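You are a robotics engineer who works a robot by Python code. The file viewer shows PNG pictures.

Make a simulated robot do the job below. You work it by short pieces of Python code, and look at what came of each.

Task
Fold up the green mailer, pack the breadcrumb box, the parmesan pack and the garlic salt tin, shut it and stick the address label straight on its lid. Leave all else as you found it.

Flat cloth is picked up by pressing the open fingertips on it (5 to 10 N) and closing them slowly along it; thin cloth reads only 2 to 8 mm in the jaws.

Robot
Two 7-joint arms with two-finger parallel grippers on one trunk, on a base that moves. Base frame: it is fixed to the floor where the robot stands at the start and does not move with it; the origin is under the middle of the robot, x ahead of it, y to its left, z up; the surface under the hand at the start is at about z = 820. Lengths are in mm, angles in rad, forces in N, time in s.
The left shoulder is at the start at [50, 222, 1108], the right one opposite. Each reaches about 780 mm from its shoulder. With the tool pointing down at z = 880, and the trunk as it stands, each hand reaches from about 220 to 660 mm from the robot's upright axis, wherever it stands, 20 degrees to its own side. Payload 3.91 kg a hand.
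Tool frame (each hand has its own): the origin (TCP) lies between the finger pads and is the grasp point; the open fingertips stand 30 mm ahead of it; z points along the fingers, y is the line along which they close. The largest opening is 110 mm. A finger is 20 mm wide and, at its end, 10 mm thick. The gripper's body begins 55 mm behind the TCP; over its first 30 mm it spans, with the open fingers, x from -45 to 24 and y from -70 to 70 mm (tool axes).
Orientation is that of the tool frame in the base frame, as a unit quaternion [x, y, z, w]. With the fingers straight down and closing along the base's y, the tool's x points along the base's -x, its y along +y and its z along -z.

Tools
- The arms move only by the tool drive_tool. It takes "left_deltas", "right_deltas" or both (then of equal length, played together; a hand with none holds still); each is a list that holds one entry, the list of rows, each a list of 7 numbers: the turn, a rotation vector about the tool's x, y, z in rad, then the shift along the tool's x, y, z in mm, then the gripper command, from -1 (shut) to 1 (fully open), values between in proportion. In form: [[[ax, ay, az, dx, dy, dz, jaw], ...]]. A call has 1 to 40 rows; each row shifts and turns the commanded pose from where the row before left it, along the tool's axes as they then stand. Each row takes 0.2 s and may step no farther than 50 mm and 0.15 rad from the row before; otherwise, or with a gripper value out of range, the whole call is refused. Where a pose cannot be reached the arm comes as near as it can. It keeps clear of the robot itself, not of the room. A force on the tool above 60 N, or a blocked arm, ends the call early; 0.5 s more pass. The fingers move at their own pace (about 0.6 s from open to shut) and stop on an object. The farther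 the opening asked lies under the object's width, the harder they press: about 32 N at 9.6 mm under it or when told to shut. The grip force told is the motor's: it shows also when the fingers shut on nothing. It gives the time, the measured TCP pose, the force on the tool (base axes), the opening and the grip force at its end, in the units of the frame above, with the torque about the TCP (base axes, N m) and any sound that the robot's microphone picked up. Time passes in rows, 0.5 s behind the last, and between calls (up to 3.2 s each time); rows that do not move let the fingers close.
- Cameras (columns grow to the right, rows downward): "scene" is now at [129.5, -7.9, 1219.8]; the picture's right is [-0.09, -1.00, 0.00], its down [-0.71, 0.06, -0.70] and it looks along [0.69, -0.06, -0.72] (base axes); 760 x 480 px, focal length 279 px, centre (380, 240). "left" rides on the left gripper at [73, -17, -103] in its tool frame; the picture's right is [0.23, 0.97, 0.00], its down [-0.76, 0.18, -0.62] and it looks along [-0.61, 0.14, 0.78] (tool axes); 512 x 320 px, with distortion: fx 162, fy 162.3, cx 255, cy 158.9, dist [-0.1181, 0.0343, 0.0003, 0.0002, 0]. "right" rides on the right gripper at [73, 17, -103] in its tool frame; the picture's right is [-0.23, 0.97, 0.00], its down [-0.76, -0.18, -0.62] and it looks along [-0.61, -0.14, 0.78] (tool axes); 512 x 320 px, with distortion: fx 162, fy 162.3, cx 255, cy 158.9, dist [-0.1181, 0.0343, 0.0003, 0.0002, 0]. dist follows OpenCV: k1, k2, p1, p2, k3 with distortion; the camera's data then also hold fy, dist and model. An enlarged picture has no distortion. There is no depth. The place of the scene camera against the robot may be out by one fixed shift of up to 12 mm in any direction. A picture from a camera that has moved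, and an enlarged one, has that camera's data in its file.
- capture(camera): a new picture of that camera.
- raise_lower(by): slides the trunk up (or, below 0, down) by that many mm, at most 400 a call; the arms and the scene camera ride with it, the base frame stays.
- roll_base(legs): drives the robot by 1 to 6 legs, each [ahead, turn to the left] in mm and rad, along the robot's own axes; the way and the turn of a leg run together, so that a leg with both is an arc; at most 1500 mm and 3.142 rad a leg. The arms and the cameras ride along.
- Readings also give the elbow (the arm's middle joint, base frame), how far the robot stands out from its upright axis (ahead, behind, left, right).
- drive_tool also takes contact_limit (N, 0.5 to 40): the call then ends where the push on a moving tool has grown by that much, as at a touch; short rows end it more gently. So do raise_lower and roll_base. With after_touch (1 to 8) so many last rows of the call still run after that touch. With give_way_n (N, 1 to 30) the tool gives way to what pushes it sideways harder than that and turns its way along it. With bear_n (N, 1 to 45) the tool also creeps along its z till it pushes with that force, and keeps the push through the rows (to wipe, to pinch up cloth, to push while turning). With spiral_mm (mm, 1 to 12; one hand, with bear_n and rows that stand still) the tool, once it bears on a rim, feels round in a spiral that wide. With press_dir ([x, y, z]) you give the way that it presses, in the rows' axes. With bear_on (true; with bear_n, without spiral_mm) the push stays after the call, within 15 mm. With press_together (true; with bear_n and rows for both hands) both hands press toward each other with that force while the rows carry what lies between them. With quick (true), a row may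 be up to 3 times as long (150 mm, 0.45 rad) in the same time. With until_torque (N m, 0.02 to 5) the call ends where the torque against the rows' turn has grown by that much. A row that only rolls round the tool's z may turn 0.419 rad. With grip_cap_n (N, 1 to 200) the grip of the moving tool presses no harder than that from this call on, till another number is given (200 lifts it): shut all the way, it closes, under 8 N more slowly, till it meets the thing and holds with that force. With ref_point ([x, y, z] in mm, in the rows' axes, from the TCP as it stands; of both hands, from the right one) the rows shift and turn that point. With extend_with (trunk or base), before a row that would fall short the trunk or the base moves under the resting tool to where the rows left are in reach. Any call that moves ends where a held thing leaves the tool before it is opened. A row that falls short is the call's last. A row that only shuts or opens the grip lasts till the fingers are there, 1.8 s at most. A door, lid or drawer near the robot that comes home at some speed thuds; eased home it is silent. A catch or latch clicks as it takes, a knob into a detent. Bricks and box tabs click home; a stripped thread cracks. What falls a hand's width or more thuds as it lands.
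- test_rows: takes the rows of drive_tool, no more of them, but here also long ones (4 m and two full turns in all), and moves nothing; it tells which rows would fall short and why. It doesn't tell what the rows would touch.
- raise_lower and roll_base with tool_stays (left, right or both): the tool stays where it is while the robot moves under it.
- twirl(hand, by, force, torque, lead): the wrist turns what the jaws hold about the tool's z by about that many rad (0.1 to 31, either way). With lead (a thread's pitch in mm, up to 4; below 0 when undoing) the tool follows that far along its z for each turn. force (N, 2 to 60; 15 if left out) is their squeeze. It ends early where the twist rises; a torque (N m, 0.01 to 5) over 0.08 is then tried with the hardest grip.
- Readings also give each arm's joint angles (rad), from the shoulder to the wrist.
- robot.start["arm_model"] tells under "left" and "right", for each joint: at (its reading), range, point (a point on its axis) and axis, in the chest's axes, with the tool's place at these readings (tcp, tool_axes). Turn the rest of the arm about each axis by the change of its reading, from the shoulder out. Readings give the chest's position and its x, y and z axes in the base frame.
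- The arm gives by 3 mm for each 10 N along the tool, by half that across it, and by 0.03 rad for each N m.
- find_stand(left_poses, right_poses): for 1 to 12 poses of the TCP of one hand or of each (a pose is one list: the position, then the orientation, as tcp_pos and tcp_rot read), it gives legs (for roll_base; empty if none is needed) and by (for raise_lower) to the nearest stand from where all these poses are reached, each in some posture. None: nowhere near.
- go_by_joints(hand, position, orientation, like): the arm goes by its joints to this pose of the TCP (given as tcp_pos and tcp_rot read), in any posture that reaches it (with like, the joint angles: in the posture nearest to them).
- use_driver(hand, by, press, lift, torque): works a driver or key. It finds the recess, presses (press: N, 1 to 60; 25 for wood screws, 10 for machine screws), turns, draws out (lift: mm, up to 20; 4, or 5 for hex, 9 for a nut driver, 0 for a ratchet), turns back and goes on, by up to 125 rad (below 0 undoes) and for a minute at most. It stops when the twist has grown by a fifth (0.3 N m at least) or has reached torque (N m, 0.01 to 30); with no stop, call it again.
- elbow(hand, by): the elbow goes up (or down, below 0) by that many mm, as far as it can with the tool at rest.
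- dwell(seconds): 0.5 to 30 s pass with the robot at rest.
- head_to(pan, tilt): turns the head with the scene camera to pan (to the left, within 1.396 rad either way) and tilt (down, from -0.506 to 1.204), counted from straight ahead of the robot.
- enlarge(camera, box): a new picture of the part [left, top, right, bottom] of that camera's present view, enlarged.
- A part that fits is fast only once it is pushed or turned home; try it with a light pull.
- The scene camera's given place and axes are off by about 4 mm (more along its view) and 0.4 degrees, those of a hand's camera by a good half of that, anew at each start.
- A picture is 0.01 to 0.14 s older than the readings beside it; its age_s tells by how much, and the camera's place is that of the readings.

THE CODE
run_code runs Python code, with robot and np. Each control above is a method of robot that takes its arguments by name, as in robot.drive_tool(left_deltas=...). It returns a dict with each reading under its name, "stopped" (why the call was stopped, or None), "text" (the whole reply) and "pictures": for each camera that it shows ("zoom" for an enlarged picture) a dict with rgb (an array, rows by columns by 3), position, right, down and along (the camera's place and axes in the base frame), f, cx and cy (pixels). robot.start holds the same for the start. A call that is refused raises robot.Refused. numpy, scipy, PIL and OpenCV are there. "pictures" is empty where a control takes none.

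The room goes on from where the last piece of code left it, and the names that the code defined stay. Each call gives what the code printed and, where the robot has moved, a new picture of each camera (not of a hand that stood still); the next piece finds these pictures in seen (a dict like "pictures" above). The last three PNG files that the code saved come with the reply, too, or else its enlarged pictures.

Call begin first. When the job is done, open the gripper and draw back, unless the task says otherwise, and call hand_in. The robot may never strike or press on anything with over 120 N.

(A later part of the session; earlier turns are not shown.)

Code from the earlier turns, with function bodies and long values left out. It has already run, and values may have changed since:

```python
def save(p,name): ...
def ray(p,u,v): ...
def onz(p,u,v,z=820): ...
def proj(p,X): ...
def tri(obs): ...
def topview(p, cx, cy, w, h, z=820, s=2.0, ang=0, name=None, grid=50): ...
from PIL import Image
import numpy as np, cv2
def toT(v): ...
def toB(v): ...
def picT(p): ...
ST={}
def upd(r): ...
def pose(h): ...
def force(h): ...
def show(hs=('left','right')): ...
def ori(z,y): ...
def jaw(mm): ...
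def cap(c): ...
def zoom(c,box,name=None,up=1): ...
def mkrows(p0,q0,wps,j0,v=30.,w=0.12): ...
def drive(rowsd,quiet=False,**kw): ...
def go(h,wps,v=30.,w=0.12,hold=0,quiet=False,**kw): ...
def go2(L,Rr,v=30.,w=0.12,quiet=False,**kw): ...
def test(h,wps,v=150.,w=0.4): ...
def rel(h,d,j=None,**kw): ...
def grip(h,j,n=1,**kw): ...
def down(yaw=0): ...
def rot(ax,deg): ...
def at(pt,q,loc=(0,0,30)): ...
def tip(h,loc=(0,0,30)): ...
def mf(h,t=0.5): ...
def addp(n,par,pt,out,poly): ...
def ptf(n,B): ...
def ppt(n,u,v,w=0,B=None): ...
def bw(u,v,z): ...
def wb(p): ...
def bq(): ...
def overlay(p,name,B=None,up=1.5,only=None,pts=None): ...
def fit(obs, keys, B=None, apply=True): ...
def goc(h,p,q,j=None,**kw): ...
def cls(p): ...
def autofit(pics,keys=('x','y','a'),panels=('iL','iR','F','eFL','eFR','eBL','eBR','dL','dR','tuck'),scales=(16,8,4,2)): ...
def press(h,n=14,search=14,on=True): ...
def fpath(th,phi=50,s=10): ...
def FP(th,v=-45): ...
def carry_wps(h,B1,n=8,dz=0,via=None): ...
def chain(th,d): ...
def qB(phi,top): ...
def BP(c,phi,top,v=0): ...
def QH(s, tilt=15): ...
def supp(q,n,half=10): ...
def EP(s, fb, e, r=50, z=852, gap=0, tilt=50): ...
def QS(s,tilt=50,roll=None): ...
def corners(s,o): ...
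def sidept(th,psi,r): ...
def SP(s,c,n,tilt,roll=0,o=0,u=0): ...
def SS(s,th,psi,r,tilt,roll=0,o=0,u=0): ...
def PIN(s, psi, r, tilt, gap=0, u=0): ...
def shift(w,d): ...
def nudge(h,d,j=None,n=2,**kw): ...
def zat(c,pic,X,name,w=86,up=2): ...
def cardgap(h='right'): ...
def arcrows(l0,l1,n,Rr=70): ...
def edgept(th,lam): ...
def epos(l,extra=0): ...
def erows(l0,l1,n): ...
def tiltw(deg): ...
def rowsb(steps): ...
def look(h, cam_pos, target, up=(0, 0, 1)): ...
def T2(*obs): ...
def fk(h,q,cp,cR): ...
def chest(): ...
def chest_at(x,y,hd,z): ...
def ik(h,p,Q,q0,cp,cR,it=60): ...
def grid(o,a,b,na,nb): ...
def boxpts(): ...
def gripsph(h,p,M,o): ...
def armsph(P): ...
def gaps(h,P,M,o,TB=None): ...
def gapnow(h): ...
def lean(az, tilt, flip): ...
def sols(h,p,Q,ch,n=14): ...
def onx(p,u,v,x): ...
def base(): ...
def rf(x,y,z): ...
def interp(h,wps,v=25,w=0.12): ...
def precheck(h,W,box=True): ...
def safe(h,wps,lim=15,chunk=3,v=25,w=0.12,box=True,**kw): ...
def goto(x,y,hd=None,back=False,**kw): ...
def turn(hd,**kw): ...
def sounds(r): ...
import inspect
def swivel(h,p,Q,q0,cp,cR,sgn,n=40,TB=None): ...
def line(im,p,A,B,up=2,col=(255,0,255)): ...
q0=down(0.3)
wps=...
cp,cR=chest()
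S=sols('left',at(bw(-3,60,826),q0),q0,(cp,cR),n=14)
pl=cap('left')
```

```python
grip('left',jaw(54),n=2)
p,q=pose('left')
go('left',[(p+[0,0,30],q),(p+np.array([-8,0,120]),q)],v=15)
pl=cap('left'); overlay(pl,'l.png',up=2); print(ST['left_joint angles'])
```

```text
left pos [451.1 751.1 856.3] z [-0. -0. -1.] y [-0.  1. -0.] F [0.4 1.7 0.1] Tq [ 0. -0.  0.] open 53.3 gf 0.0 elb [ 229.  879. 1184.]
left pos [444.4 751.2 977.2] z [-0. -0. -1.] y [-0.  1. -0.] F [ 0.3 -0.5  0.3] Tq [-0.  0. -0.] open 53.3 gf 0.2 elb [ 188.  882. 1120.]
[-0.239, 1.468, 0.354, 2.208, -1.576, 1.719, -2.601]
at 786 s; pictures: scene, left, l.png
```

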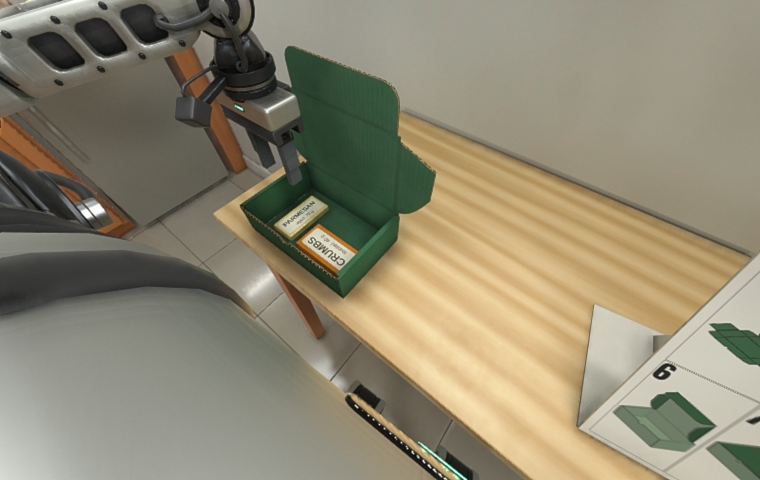

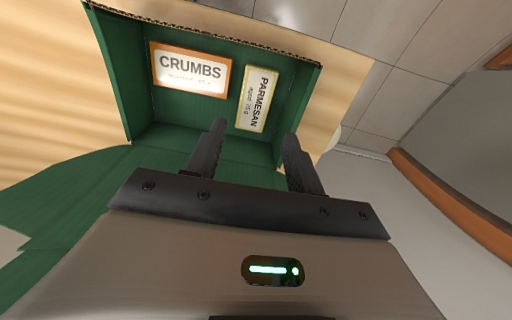

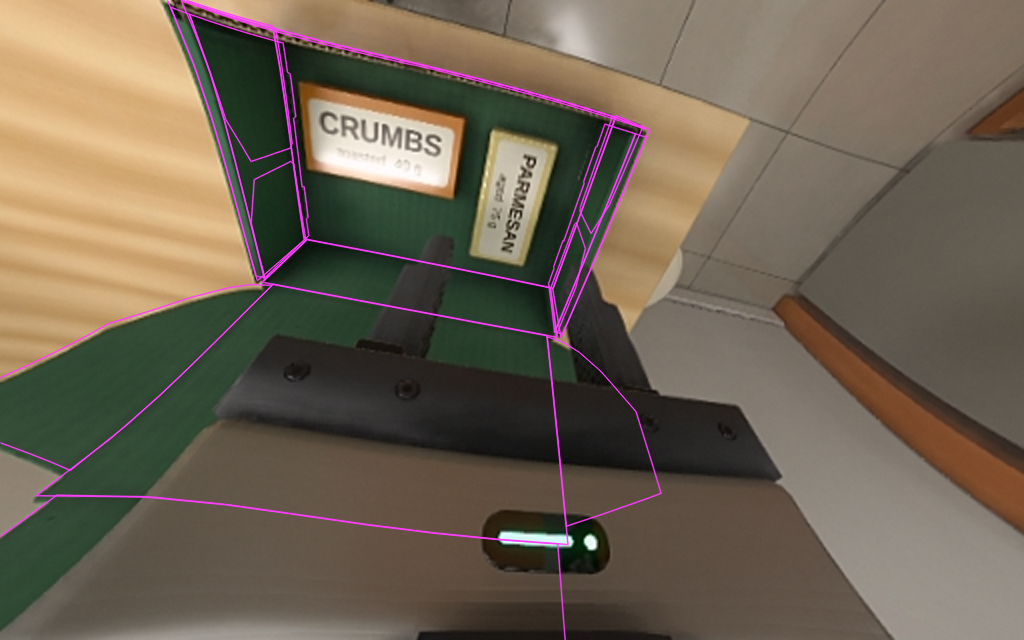

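```python
ok=safe('left',[(np.array([400,730,1060.]),down(20)),(np.array([400,640,1170.]),rot('y',-15)*down(20))],lim=15,chunk=5)
print(ST['left_joint angles'])
upd(robot.head_to(pan=-1.39,tilt=0.7)); ps=cap('scene')
im=cv2.resize(ps['rgb'],None,fx=1.5,fy=1.5,interpolation=cv2.INTER_CUBIC)
for x in(-600,-300,0,351): line(im,ps,[x,300,0],[x,-1200,0],up=1.5)
for y in(0,-300,-600): line(im,ps,[-600,y,0],[500,y,0],up=1.5,col=(0,255,255))
Image.fromarray(im).save('s.png')
print([(k,ST[k]) for k in ST if k.startswith('stands')])
```

```text
left ok; least gap 100 now {'card': 389, 'wall': 477, 'table': 389, 'box': 119} tip [ 406.1  637.7 1142.1] elb [ 194.3  860.6 1261. ]
[-0.028, 1.904, 0.894, 2.354, -0.915, 1.712, -1.826]
[('stands out', [380.0, 293.0, 566.0, 516.0])]
at 791 s; pictures: scene, left, s.png
```

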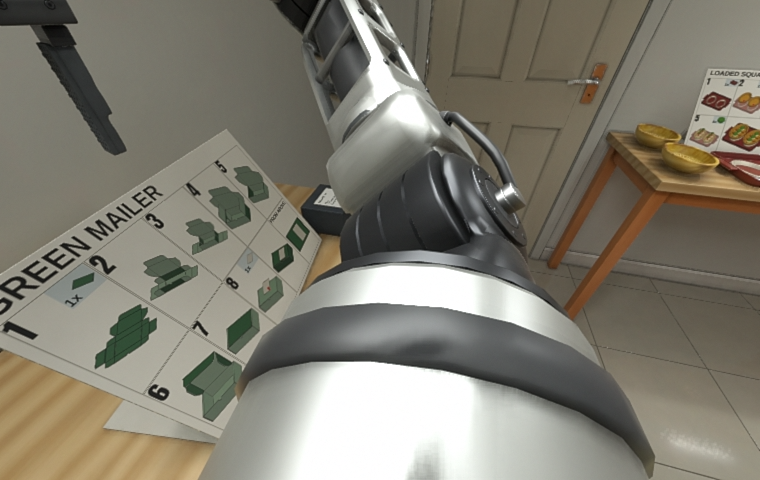

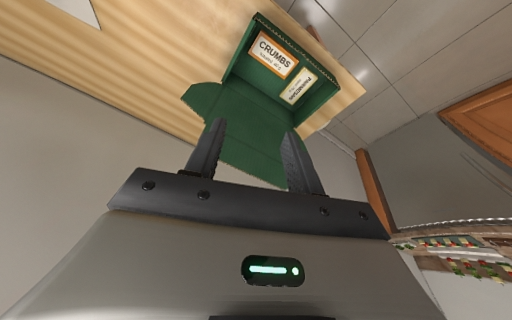

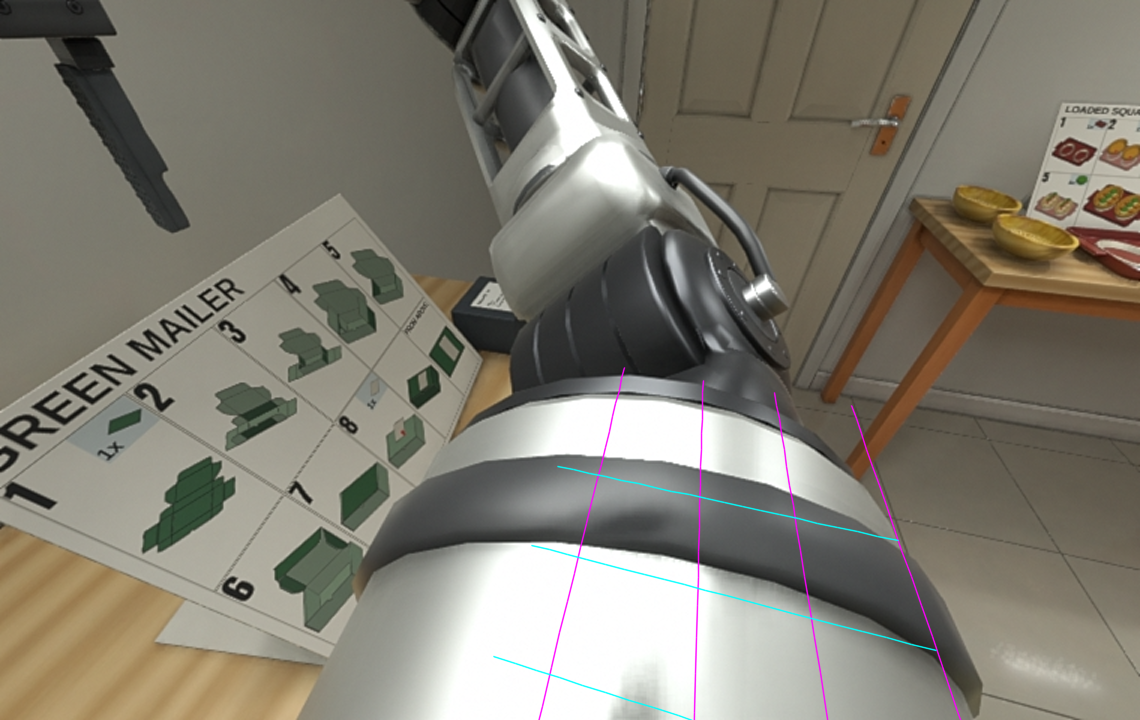

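```python
upd(robot.head_to(pan=0,tilt=0.8))
r=upd(robot.roll_base(legs=[[-150,0]])); sounds(r); print(base())
r=goto(20,-130,0)
show(); print(gapnow('left'),gapnow('right'))
```

```text
(np.float64(11.875282804254748), np.float64(347.8427053400991), np.float64(4.297183463481175))
[[0.0, -1.63], [477.91, 0.0], [0.0, 1.55]] -> [  11.8 -131.3   -3. ] None
left pos [ 274.1  113.2 1171.5] z [ 0.3 -0.  -1. ] y [-0.2  1.  -0.1] F [-0.2  0.9  0.1] Tq [-0.1 -0.   0. ] open 53.3 gf 0.0 elb [ 101.  361. 1261.]
right pos [ 328.6 -381.5 1201.3] z [ 0.  0. -1.] y [0.4 0.9 0. ] F [ 0.6 -0.4 -0.1] Tq [-0.  0. -0.] open 70.0 gf 0.0 elb [ 175. -594. 1277.]
{'card': 295, 'wall': 601, 'table': 999, 'box': 447} {'card': 331, 'wall': 530, 'table': 426, 'box': 897}
at 805 s; pictures: scene, right, left
```

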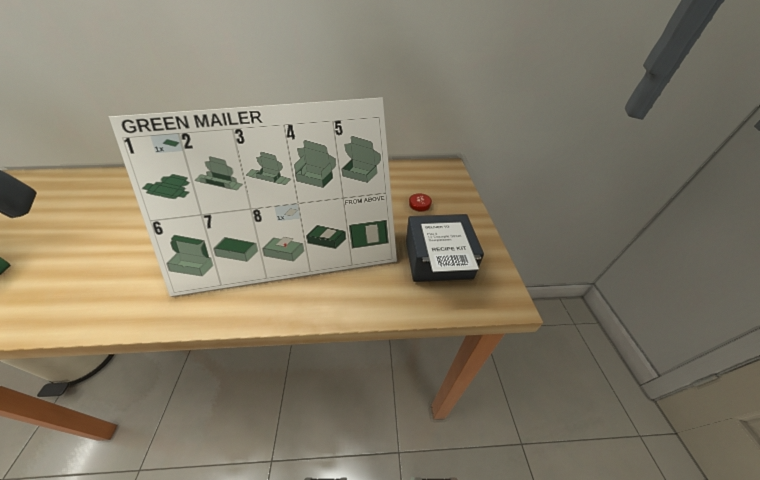

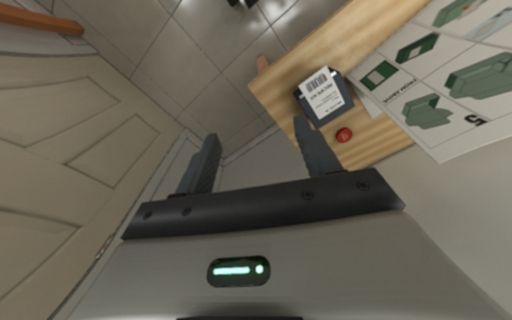

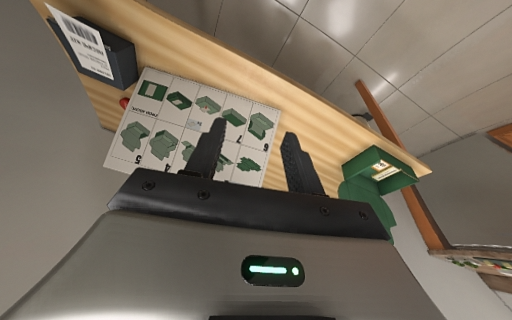

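```python
zs=zoom('scene',[372,182,532,283],'z1.png',up=1.5)
zc=zoom('scene',[150,200,280,290],'z2.png',up=1.5)
zc2=zoom('scene',[265,192,395,274],'z3.png',up=1.5)
```

```text
at 805 s; pictures: z1.png, z2.png, z3.png
```

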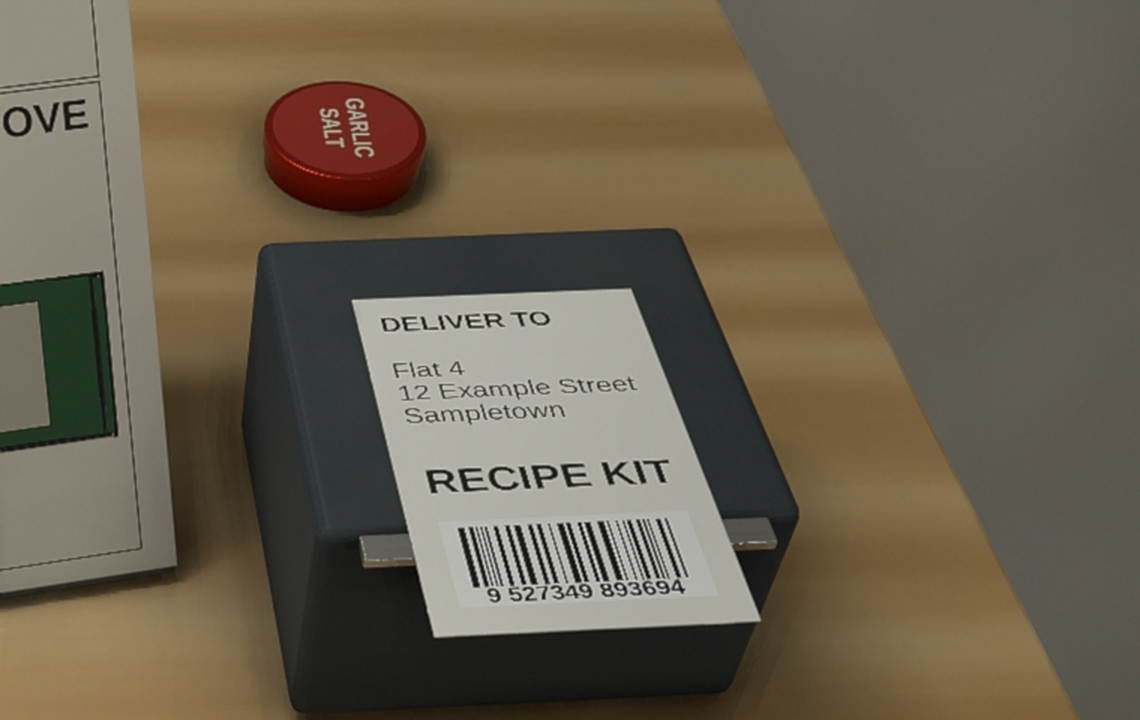

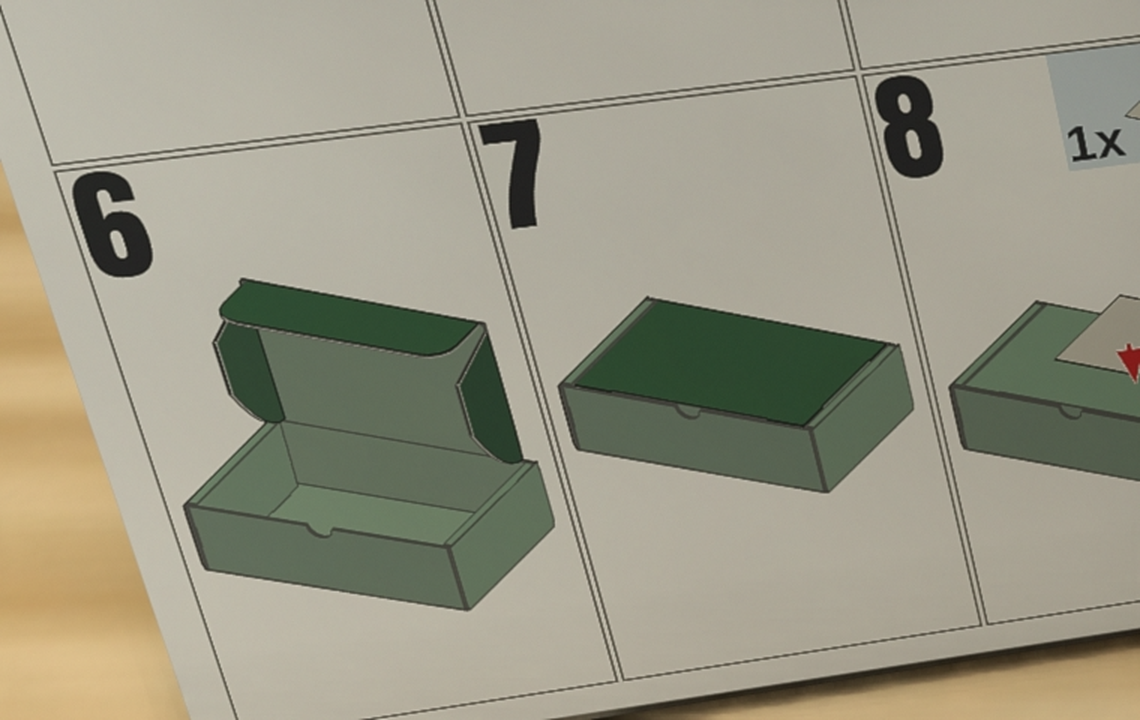

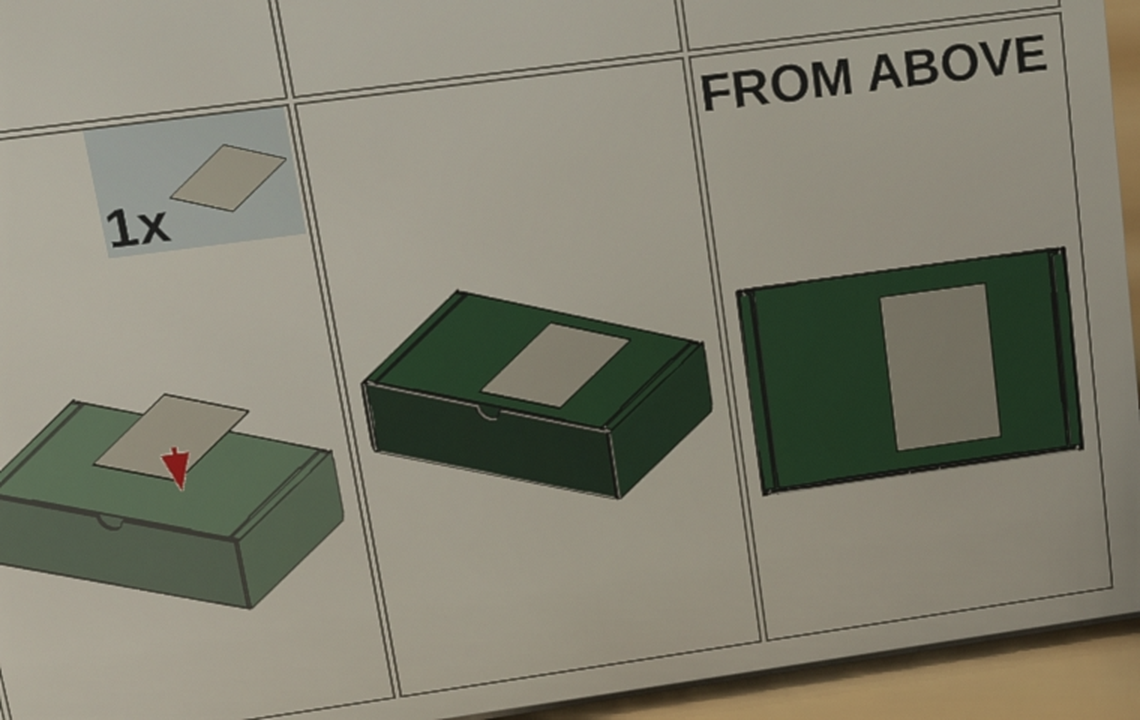

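```python
zl=zoom('left',[20,0,190,112],'z1.png',up=2)
zr=zoom('right',[258,55,408,150],'z2.png',up=2)
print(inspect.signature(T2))
```

```text
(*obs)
at 805 s; pictures: z1.png, z2.png
```

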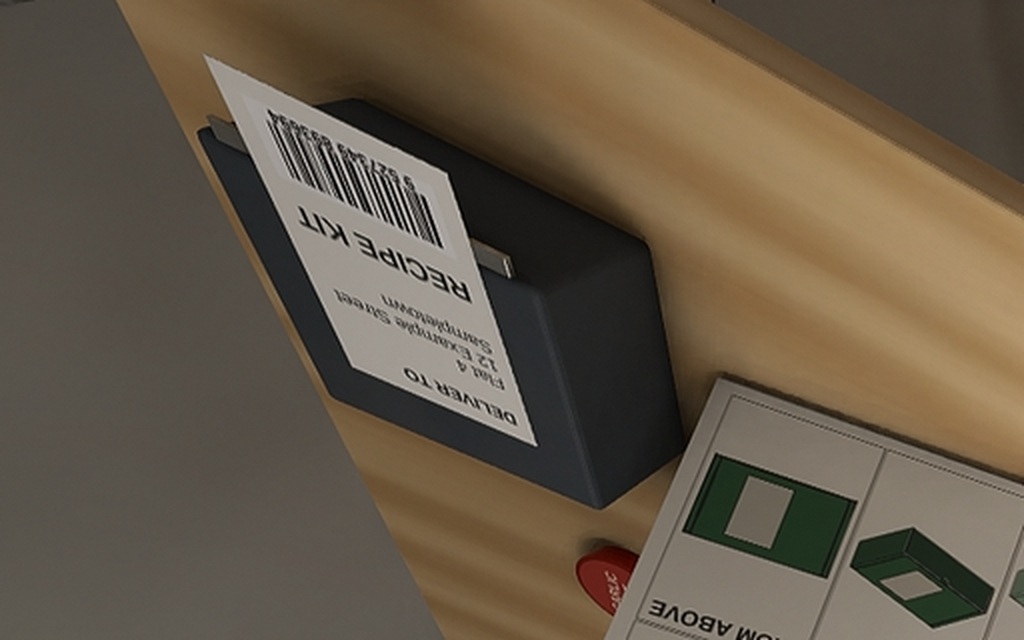

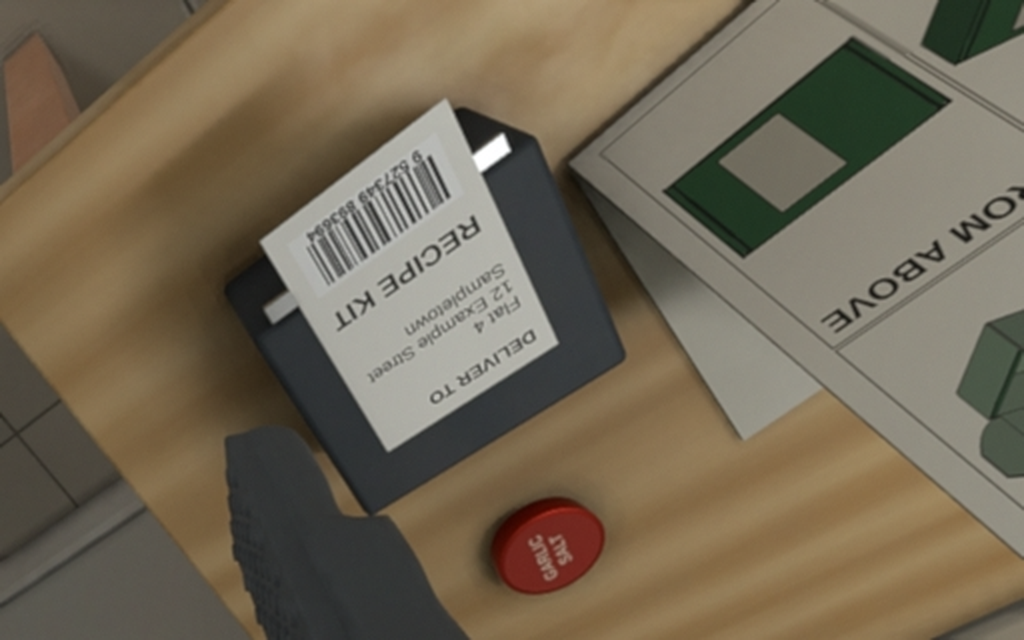

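```python
print('label FL',T2((zs,1.5,434,637),(zl,2,447,173),(zr,2,447,99)))
print('label FR',T2((zs,1.5,761,621),(zl,2,204,54),(zr,2,260,241)))
print('label BL',T2((zs,1.5,352,300),(zl,2,537,446),(zr,2,558,343)))
print('label BR',T2((zs,1.5,631,289),(zl,2,353,368),(zr,2,388,451)))
print('bar FL',T2((zs,1.5,363,561),(zl,2,508,257),(zr,2,503,135)))
print('bar FR',T2((zs,1.5,777,543),(zl,2,208,116),(zr,2,265,307)))
print('disp BL',T2((zs,1.5,262,245),(zl,2,598,507),(zr,2,624,358)))
print('disp BR',T2((zs,1.5,679,229),(zl,2,331,396),(zr,2,370,510)))
print('tin',T2((zs,1.5,345,128),(zr,2,548,549)))
print('card corner',T2((zs,1.5,177,567),(zl,2,720,377),(zr,2,570,164)))
```

```text
label FL (array([ 414.5, -239.7,  896.9]), array([2.9, 1.5, 1.6]))
label FR (array([ 414.9, -315.6,  897. ]), array([3. , 1.9, 1.5]))
label BL (array([ 528.3, -238.8,  896.8]), array([2.9, 1.6, 1.5]))
label BR (array([ 529.1, -314.6,  896.8]), array([3.1, 2. , 1.6]))
bar FL (array([ 439.2, -227.7,  894.6]), array([2.8, 1.6, 1.6]))
bar FR (array([ 438.7, -326.5,  896.3]), array([3.3, 2.1, 1.7]))
disp BL (array([ 553.6, -218.4,  894.8]), array([2.4, 1.4, 1.1]))
disp BR (array([ 552.8, -333.8,  896.1]), array([3.7, 2.6, 2.1]))
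tin (array([ 669.4, -267.4,  844.8]), array([0.5, 0.5]))
card corner (array([ 497. , -191.3,  826. ]), array([3.2, 1.6, 1.9]))
at 805 s; pictures: none, as the robot has not moved
```

```python
r=upd(robot.roll_base(legs=[[0,float(np.radians(11))],[90,0]])); sounds(r); print(base(),r['stopped'])
qt=lean(190,10,0)
cp,cR=chest()
S=sols('right',at([672,-267,823],qt),qt,(cp,cR),n=10)
for s in S: print(s[0].round(2),s[1][3].round(),s[2])
print(ST['right_joint angles']); show()
test('right',[(at([640,-290,1050],qt),qt),(at([672,-267,930],qt),qt),(at([672,-267,823],qt),qt)],v=30,w=0.12)
```

```text
(np.float64(97.05917021724902), np.float64(-124.20888646445184), np.float64(8.078704911344609)) None
[ 1.2  0.7 -1.3  1.4 -2.   1.4 -2.5] [ 426. -472. 1059.] {'card': 37, 'wall': 201, 'table': 77, 'box': 735}
[ 1.1  0.7 -1.2  1.4 -2.1  1.4 -2.5] [ 421. -468. 1041.] {'card': 37, 'wall': 201, 'table': 77, 'box': 735}
[ 1.7  0.6 -2.1  1.4 -1.5  1.  -2.4] [ 449. -454. 1168.] {'card': 37, 'wall': 201, 'table': 77, 'box': 735}
[ 1.8  0.5 -2.3  1.4 -1.4  0.8 -2.4] [ 453. -437. 1193.] {'card': 37, 'wall': 201, 'table': 77, 'box': 735}
[ 1.4  0.7 -1.7  1.4 -1.7  1.2 -2.4] [ 439. -473. 1114.] {'card': 37, 'wall': 201, 'table': 77, 'box': 735}
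[2.339, 0.949, -1.642, 1.904, -0.946, 1.925, -1.686]
left pos [ 310.4  170.9 1169.7] z [ 0.3  0.  -1. ] y [-0.4  0.9 -0.1] F [-0.4  0.5  0.1] Tq [ 0. -0. -0.] open 53.3 gf 0.0 elb [  93.  382. 1255.]
right pos [ 457.5 -303.5 1200.9] z [ 0.  0. -1.] y [0.3 1.  0. ] F [-0.3 -0.2 -0.2] Tq [-0.  0.  0.] open 70.0 gf 0.1 elb [ 344. -546. 1280.]
right 17 rows: every row is in reach
at 807 s; pictures: scene, right, left
```

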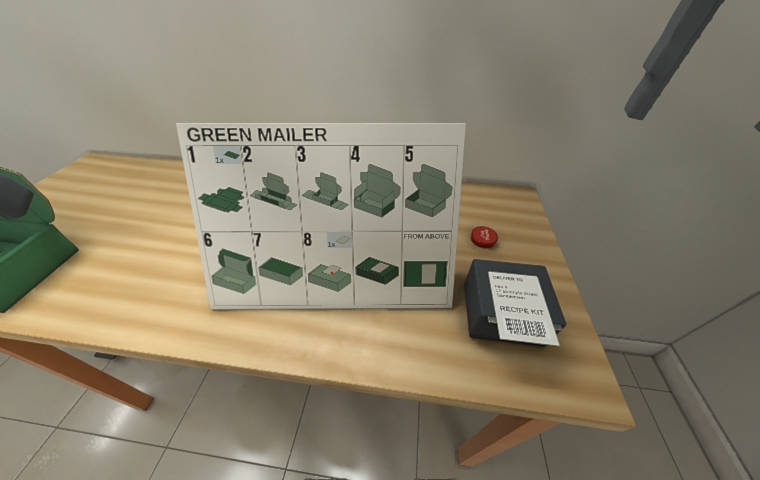

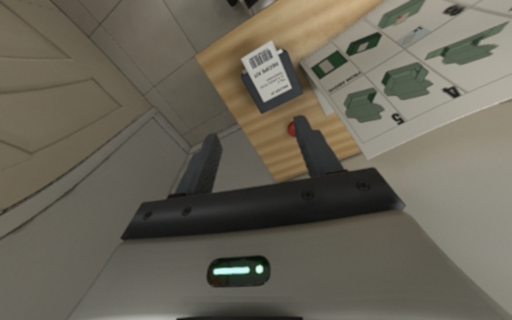

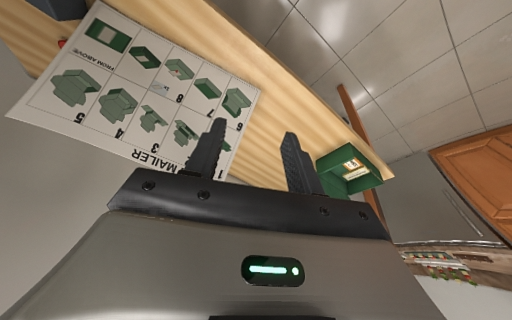

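```python
ok=safe('right',[(at([640,-320,1080],qt),qt),(at([668,-290,980],qt),qt),(at([672,-272,925],qt),qt)],lim=15,chunk=3)
print(ST['right_joint angles'])
pr=cap('right'); z1=zat('right',pr,np.array([672,-267,835.]),'z1.png',w=120,up=2)
```

```text
right ok; least gap 31 now {'card': 31, 'wall': 200, 'table': 176, 'box': 741} tip [ 673.4 -272.3  922.5] elb [ 434.4 -482.5 1176.7]
[1.717, 0.721, -1.815, 1.468, -1.559, 1.302, -2.428]
at 813 s; pictures: scene, right, z1.png
```

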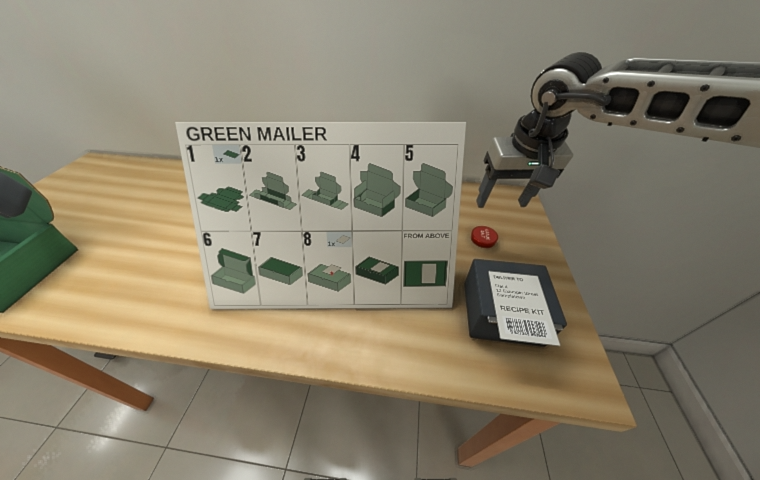

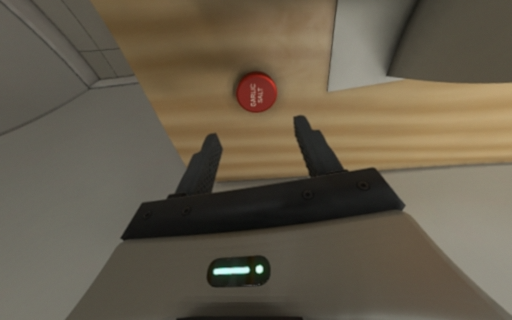

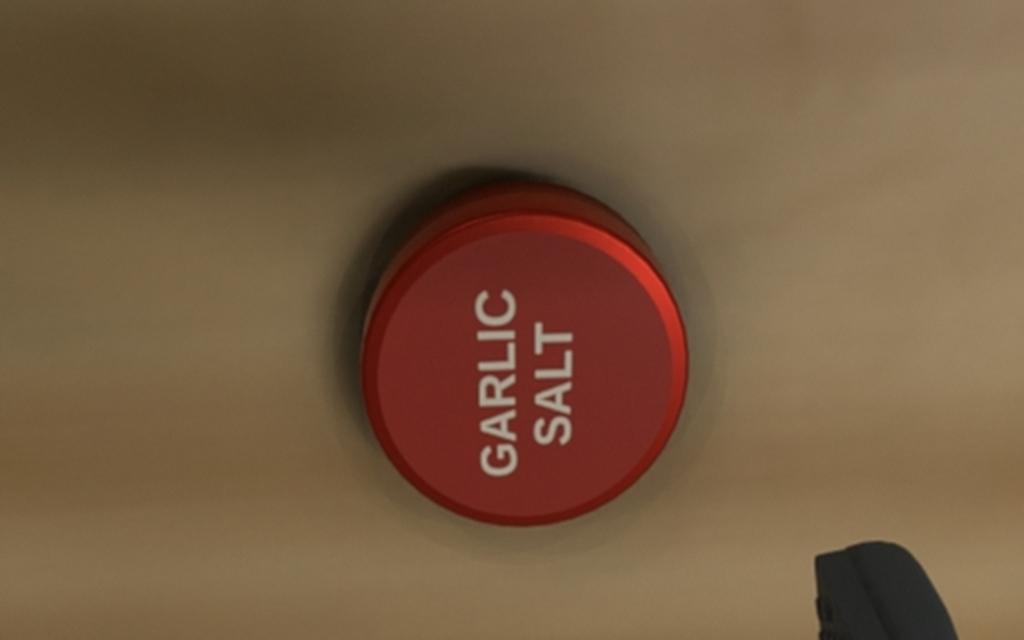

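```python
for z in(834,838,842):
    C=np.array([onz(z1,u/2,v/2,z) for u,v in[(362,372),(689,366),(526,211),(524,527)]]); print(z,C.round(1),C.mean(0).round(1))
print(onz(z1,524/2,180/2,820))
print('foot corner',onz(pr,328,92,822))
```

```text
834 [[ 676.2 -293.5  834. ]
 [ 679.3 -238.3  834. ]
 [ 652.8 -264.8  834. ]
 [ 708.  -267.7  834. ]] [ 679.1 -266.1  834. ]
838 [[ 674.3 -293.1  838. ]
 [ 677.3 -239.   838. ]
 [ 651.3 -264.9  838. ]
 [ 705.4 -267.8  838. ]] [ 677.1 -266.2  838. ]
842 [[ 672.3 -292.6  842. ]
 [ 675.3 -239.6  842. ]
 [ 649.8 -265.   842. ]
 [ 702.9 -267.9  842. ]] [ 675.1 -266.3  842. ]
[ 653.2 -264.4  820. ]
foot corner [ 687.  -161.3  822. ]
at 813 s; pictures: none, as the robot has not moved
```

```python
ok=safe('right',[(at([680,-266.5,865],qt),qt,jaw(74))],lim=12,chunk=3)
goc('right',at([680.5,-266.3,850],qt),qt)
r=go('right',(at([680.5,-266.3,824.5],qt),qt),v=4,contact_limit=4)
print(tip('right').round(1),gapnow('right'))
```

```text
right ok; least gap 42 now {'card': 42, 'wall': 192, 'table': 121, 'box': 733} tip [ 681.7 -265.2  866. ] elb [ 444.9 -468.4 1155.4]
right pos [ 675.9 -266.6  879.1] z [ 0.2  0.  -1. ] y [-0.2  1.   0. ] F [-0.2 -0.1 -0.3] Tq [0. 0. 0.] open 73.9 gf 0.1 elb [ 444. -466. 1143.]
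right pos [ 674.3 -269.   855.4] z [ 0.2  0.  -1. ] y [-0.2  1.   0. ] F [-0.4 -0.4  0.3] Tq [0. 0. 0.] open 73.9 gf 0.0 elb [ 445. -465. 1137.]
[ 679.5 -268.1  825.9] {'card': 41, 'wall': 193, 'table': 79, 'box': 736}
at 818 s; pictures: scene, right
```

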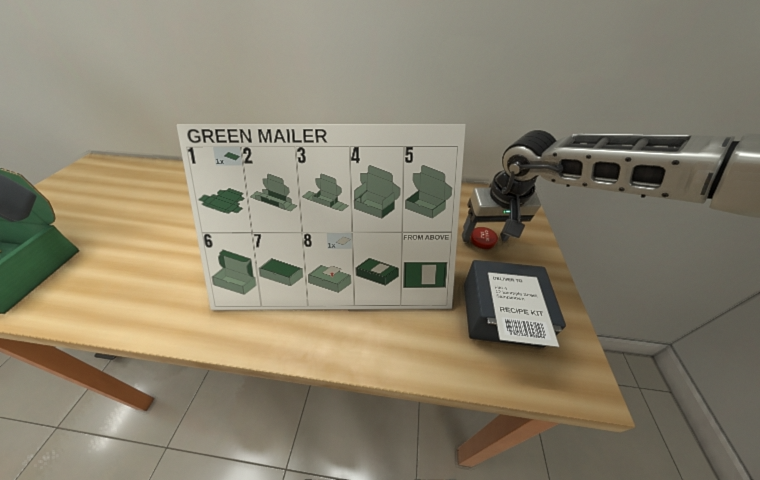

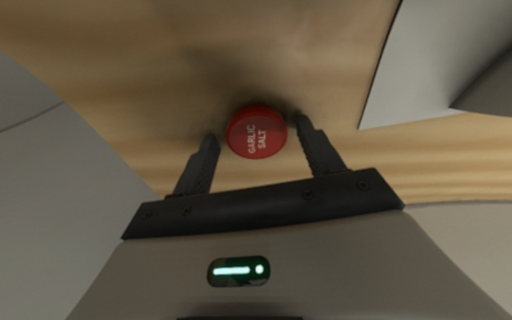

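```python
rel('right',[0.5,1,-2],quiet=True)
grip('right',-1,n=1,grip_cap_n=14); grip('right',-1,n=3)
TINZ=tip('right')[2]; print(tip('right').round(1))
rel('right',[0,-3,35],v=10)
print(mf('right'))
```

```text
right pos [ 674.4 -268.1  852.6] z [ 0.2  0.  -1. ] y [-0.2  1.   0. ] F [ 0.1  0.7 -0.6] Tq [-0. -0. -0.] open 54.5 gf 12.1 elb [ 446. -466. 1133.]
right pos [ 674.4 -268.1  852.6] z [ 0.2  0.  -1. ] y [-0.2  1.   0. ] F [ 0.1 -0.8 -0.1] Tq [-0.  0. -0.] open 54.5 gf 12.4 elb [ 446. -466. 1133.]
[ 679.5 -267.1  823.1]
right pos [ 676.3 -270.   888.1] z [ 0.2  0.  -1. ] y [-0.2  1.   0. ] F [0.4 0.1 0. ] Tq [-0. -0. -0.] open 54.5 gf 12.8 elb [ 442. -471. 1148.]
[ 0.3  0.3 -0.9]
at 822 s; pictures: scene, right
```

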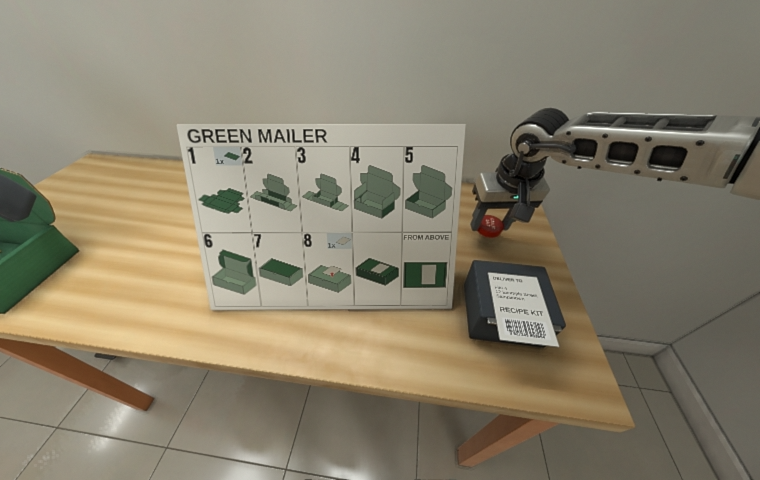

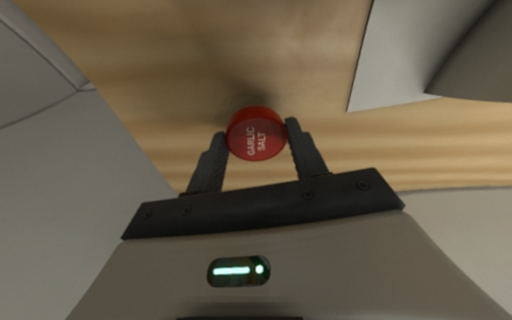

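```python
ok=safe('right',[(at([675,-285,930],qt),qt),(at([660,-305,1000],qt),qt),(at([620,-320,1100],qt),qt),(at(rf(400,-200,1160),qt),qt)],lim=15,chunk=4)
ql=rot('z',8)*rot('y',-25)*down(10)
ok2=safe('left',[(rf(430,170,1180),ql)],lim=25,chunk=4)
show(); print(ST['left_joint angles'],ST['right_joint angles'],ST['stands out'])
```

```text
right ok; least gap 45 now {'card': 148, 'wall': 352, 'table': 351, 'box': 769} tip [ 520.1 -267.1 1160.3] elb [ 369.2 -518.9 1280.4]
left ok; least gap 102 now {'card': 102, 'wall': 378, 'table': 394, 'box': 410} tip [ 511.3  106.1 1152.3] elb [ 212.   296.2 1354.5]
left pos [ 498.8  104.4 1179.5] z [ 0.4  0.1 -0.9] y [-0.3  0.9 -0.1] F [-0.1  0.5  0.3] Tq [-0.  -0.1 -0. ] open 53.3 gf 0.0 elb [ 212.  296. 1355.]
right pos [ 515.1 -268.  1189.5] z [ 0.2  0.  -1. ] y [-0.2  1.  -0. ] F [-0.1  0.9  0.3] Tq [ 0.  0. -0.] open 54.5 gf 12.2 elb [ 369. -519. 1280.]
[-0.475, 2.463, 0.949, 1.934, -1.14, 1.262, -1.939] [2.239, 0.846, -1.611, 1.838, -1.164, 1.796, -2.142] [455.0, 293.0, 467.0, 494.0]
at 830 s; pictures: scene, right, left
```

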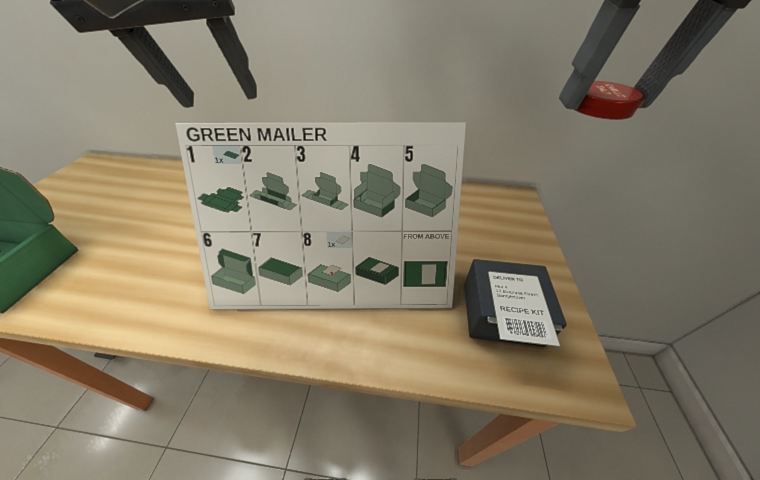

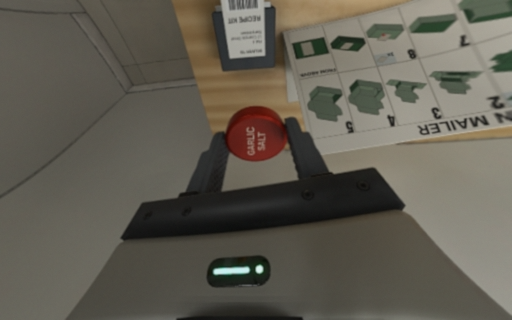

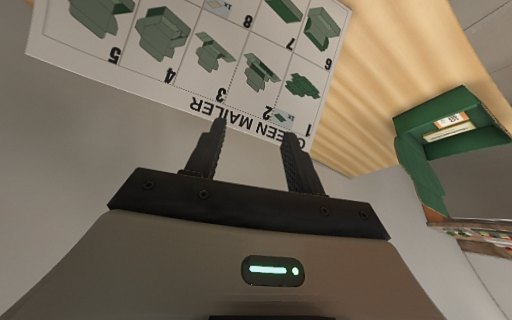

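```python
r=upd(robot.roll_base(legs=[[-70,0]])); sounds(r); print(base())
r=goto(30,450)
upd(robot.head_to(pan=0,tilt=0.75)); ps=cap('scene')
im=cv2.resize(ps['rgb'],None,fx=1.5,fy=1.5,interpolation=cv2.INTER_CUBIC)
for x in(-480,-200,100,351): line(im,ps,[x,600,0],[x,2000,0],up=1.5)
for y in(900,1100,1300,1500): line(im,ps,[-600,y,0],[600,y,0],up=1.5,col=(0,255,255))
Image.fromarray(im).save('s.png')
```

```text
(np.float64(27.10221368625227), np.float64(-129.8767108195489), np.float64(7.62033867523995))
[[0.0, 1.43], [579.88, 0.0]] -> [ 33.2 450.9  88.6] None
at 839 s; pictures: scene, right, left, s.png
```

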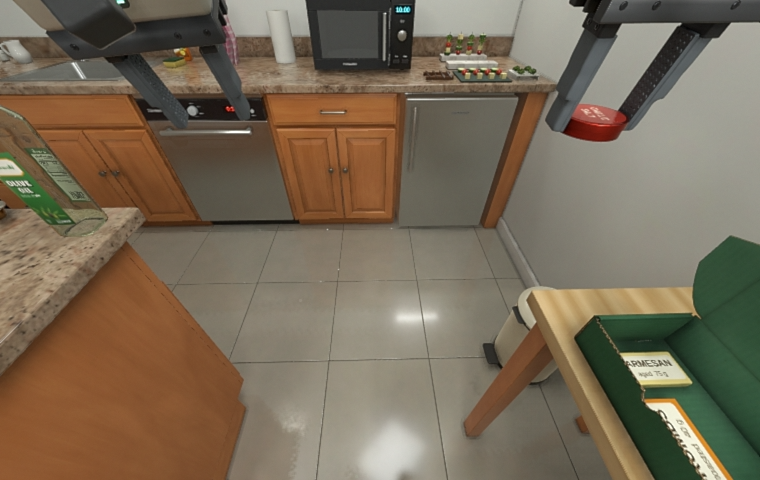

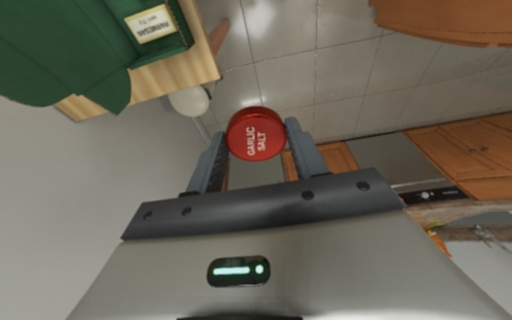

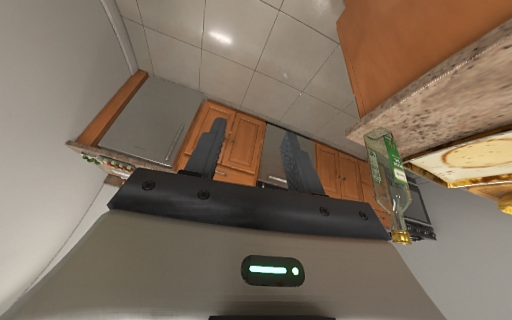

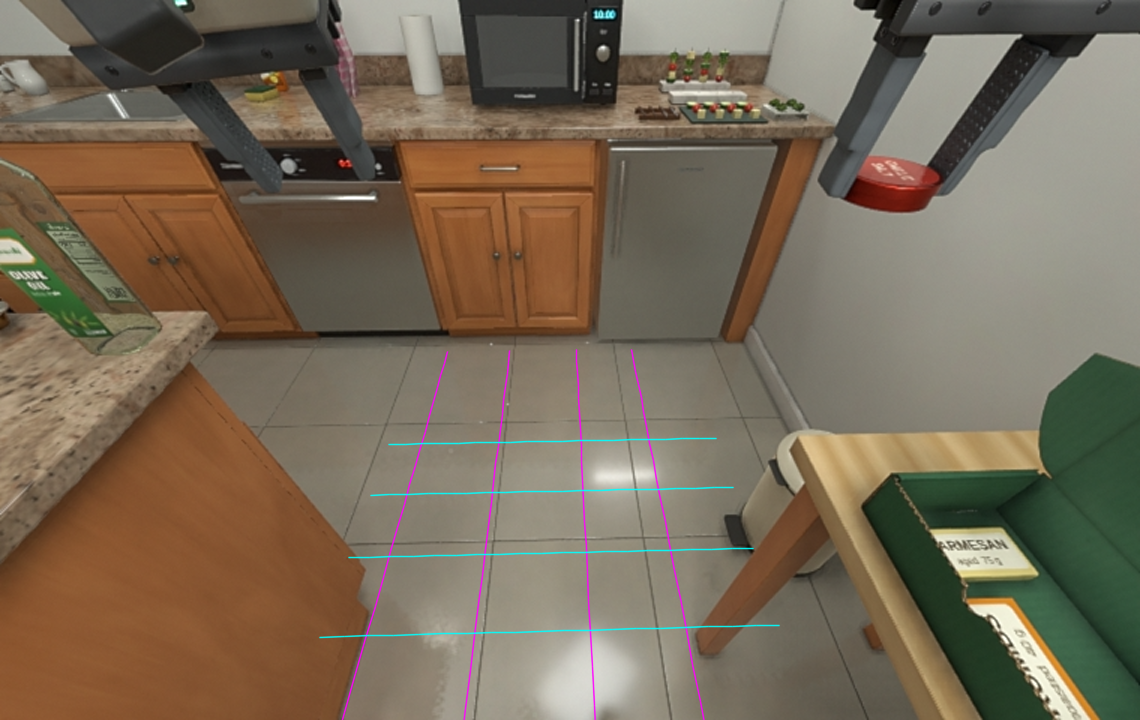

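```python
r=goto(35,690,0)
upd(robot.head_to(pan=0,tilt=0.85)); ps=cap('scene'); overlay(ps,'s.png'); show()
```

```text
[[0.0, 0.02], [238.65, 0.0], [0.0, -1.56]] -> [ 41.6 690.8   2.7] None
left pos [ 458.5  882.8 1178.6] z [ 0.4  0.  -0.9] y [-0.2  1.  -0.1] F [0.3 0.4 0.4] Tq [ 0.  0. -0.] open 53.3 gf 0.1 elb [ 190. 1096. 1358.]
right pos [ 443.   509.7 1189. ] z [ 0.2  0.  -1. ] y [-0.1  1.  -0. ] F [ 0.1 -0.1  0.1] Tq [0. 0. 0.] open 54.5 gf 12.6 elb [ 278.  273. 1279.]
at 846 s; pictures: scene, right, left, s.png
```

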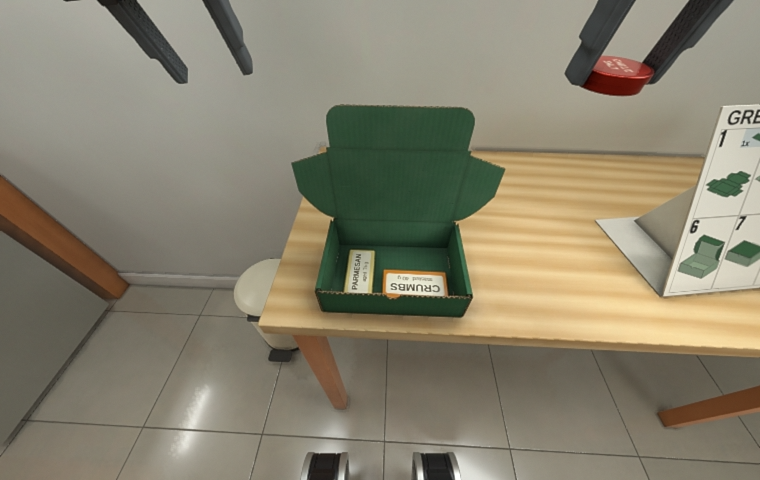

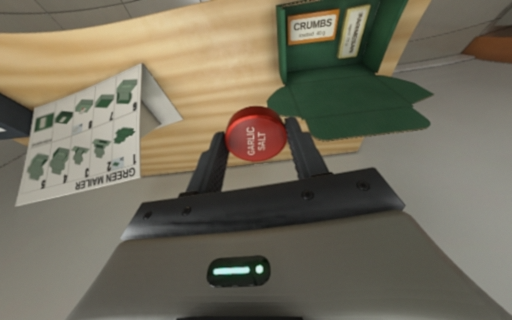

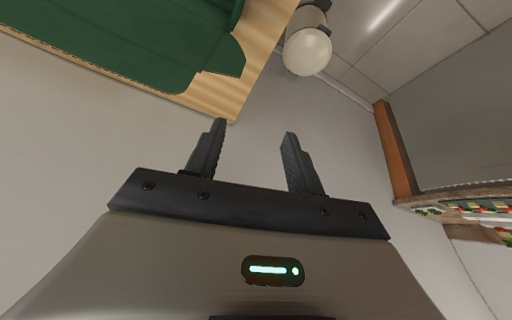

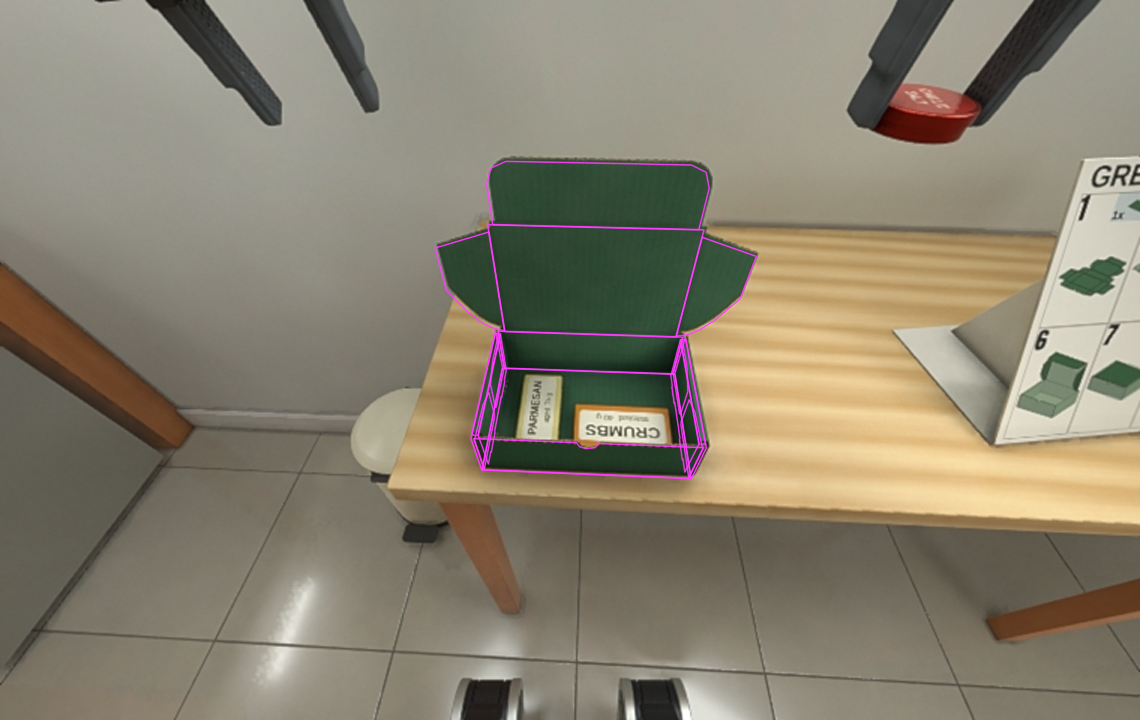

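```python
qt=lean(180.3,10,0)
wps=[(at(bw(-40,-110,1080),qt),qt),(at(bw(0,-40,980),qt),qt),(at(bw(22,-35,905),qt),qt)]
ok=safe('right',wps,lim=5,chunk=4)
goc('right',wps[-1][0],qt)
pr=cap('right')
circ=np.array([bw(37+27.5*np.cos(a),-35+27.5*np.sin(a),823) for a in np.linspace(0,6.28,16)])
overlay(pr,'r.png',up=2,pts=circ); print(ST['right_joint angles'])
```

```text
right ok; least gap 25 now {'card': 208, 'wall': 400, 'table': 159, 'box': 25} tip [472.9 658.2 904.3] elb [ 381.8  386.5 1204.1]
right pos [470.1 658.3 935. ] z [ 0.2 -0.  -1. ] y [-0.  1. -0.] F [ 0.5  0.4 -0.4] Tq [-0. -0.  0.] open 54.5 gf 12.4 elb [ 382.  387. 1204.]
[1.798, 0.403, -1.908, 1.843, -1.613, 1.262, -1.66]
at 852 s; pictures: scene, right, r.png
```

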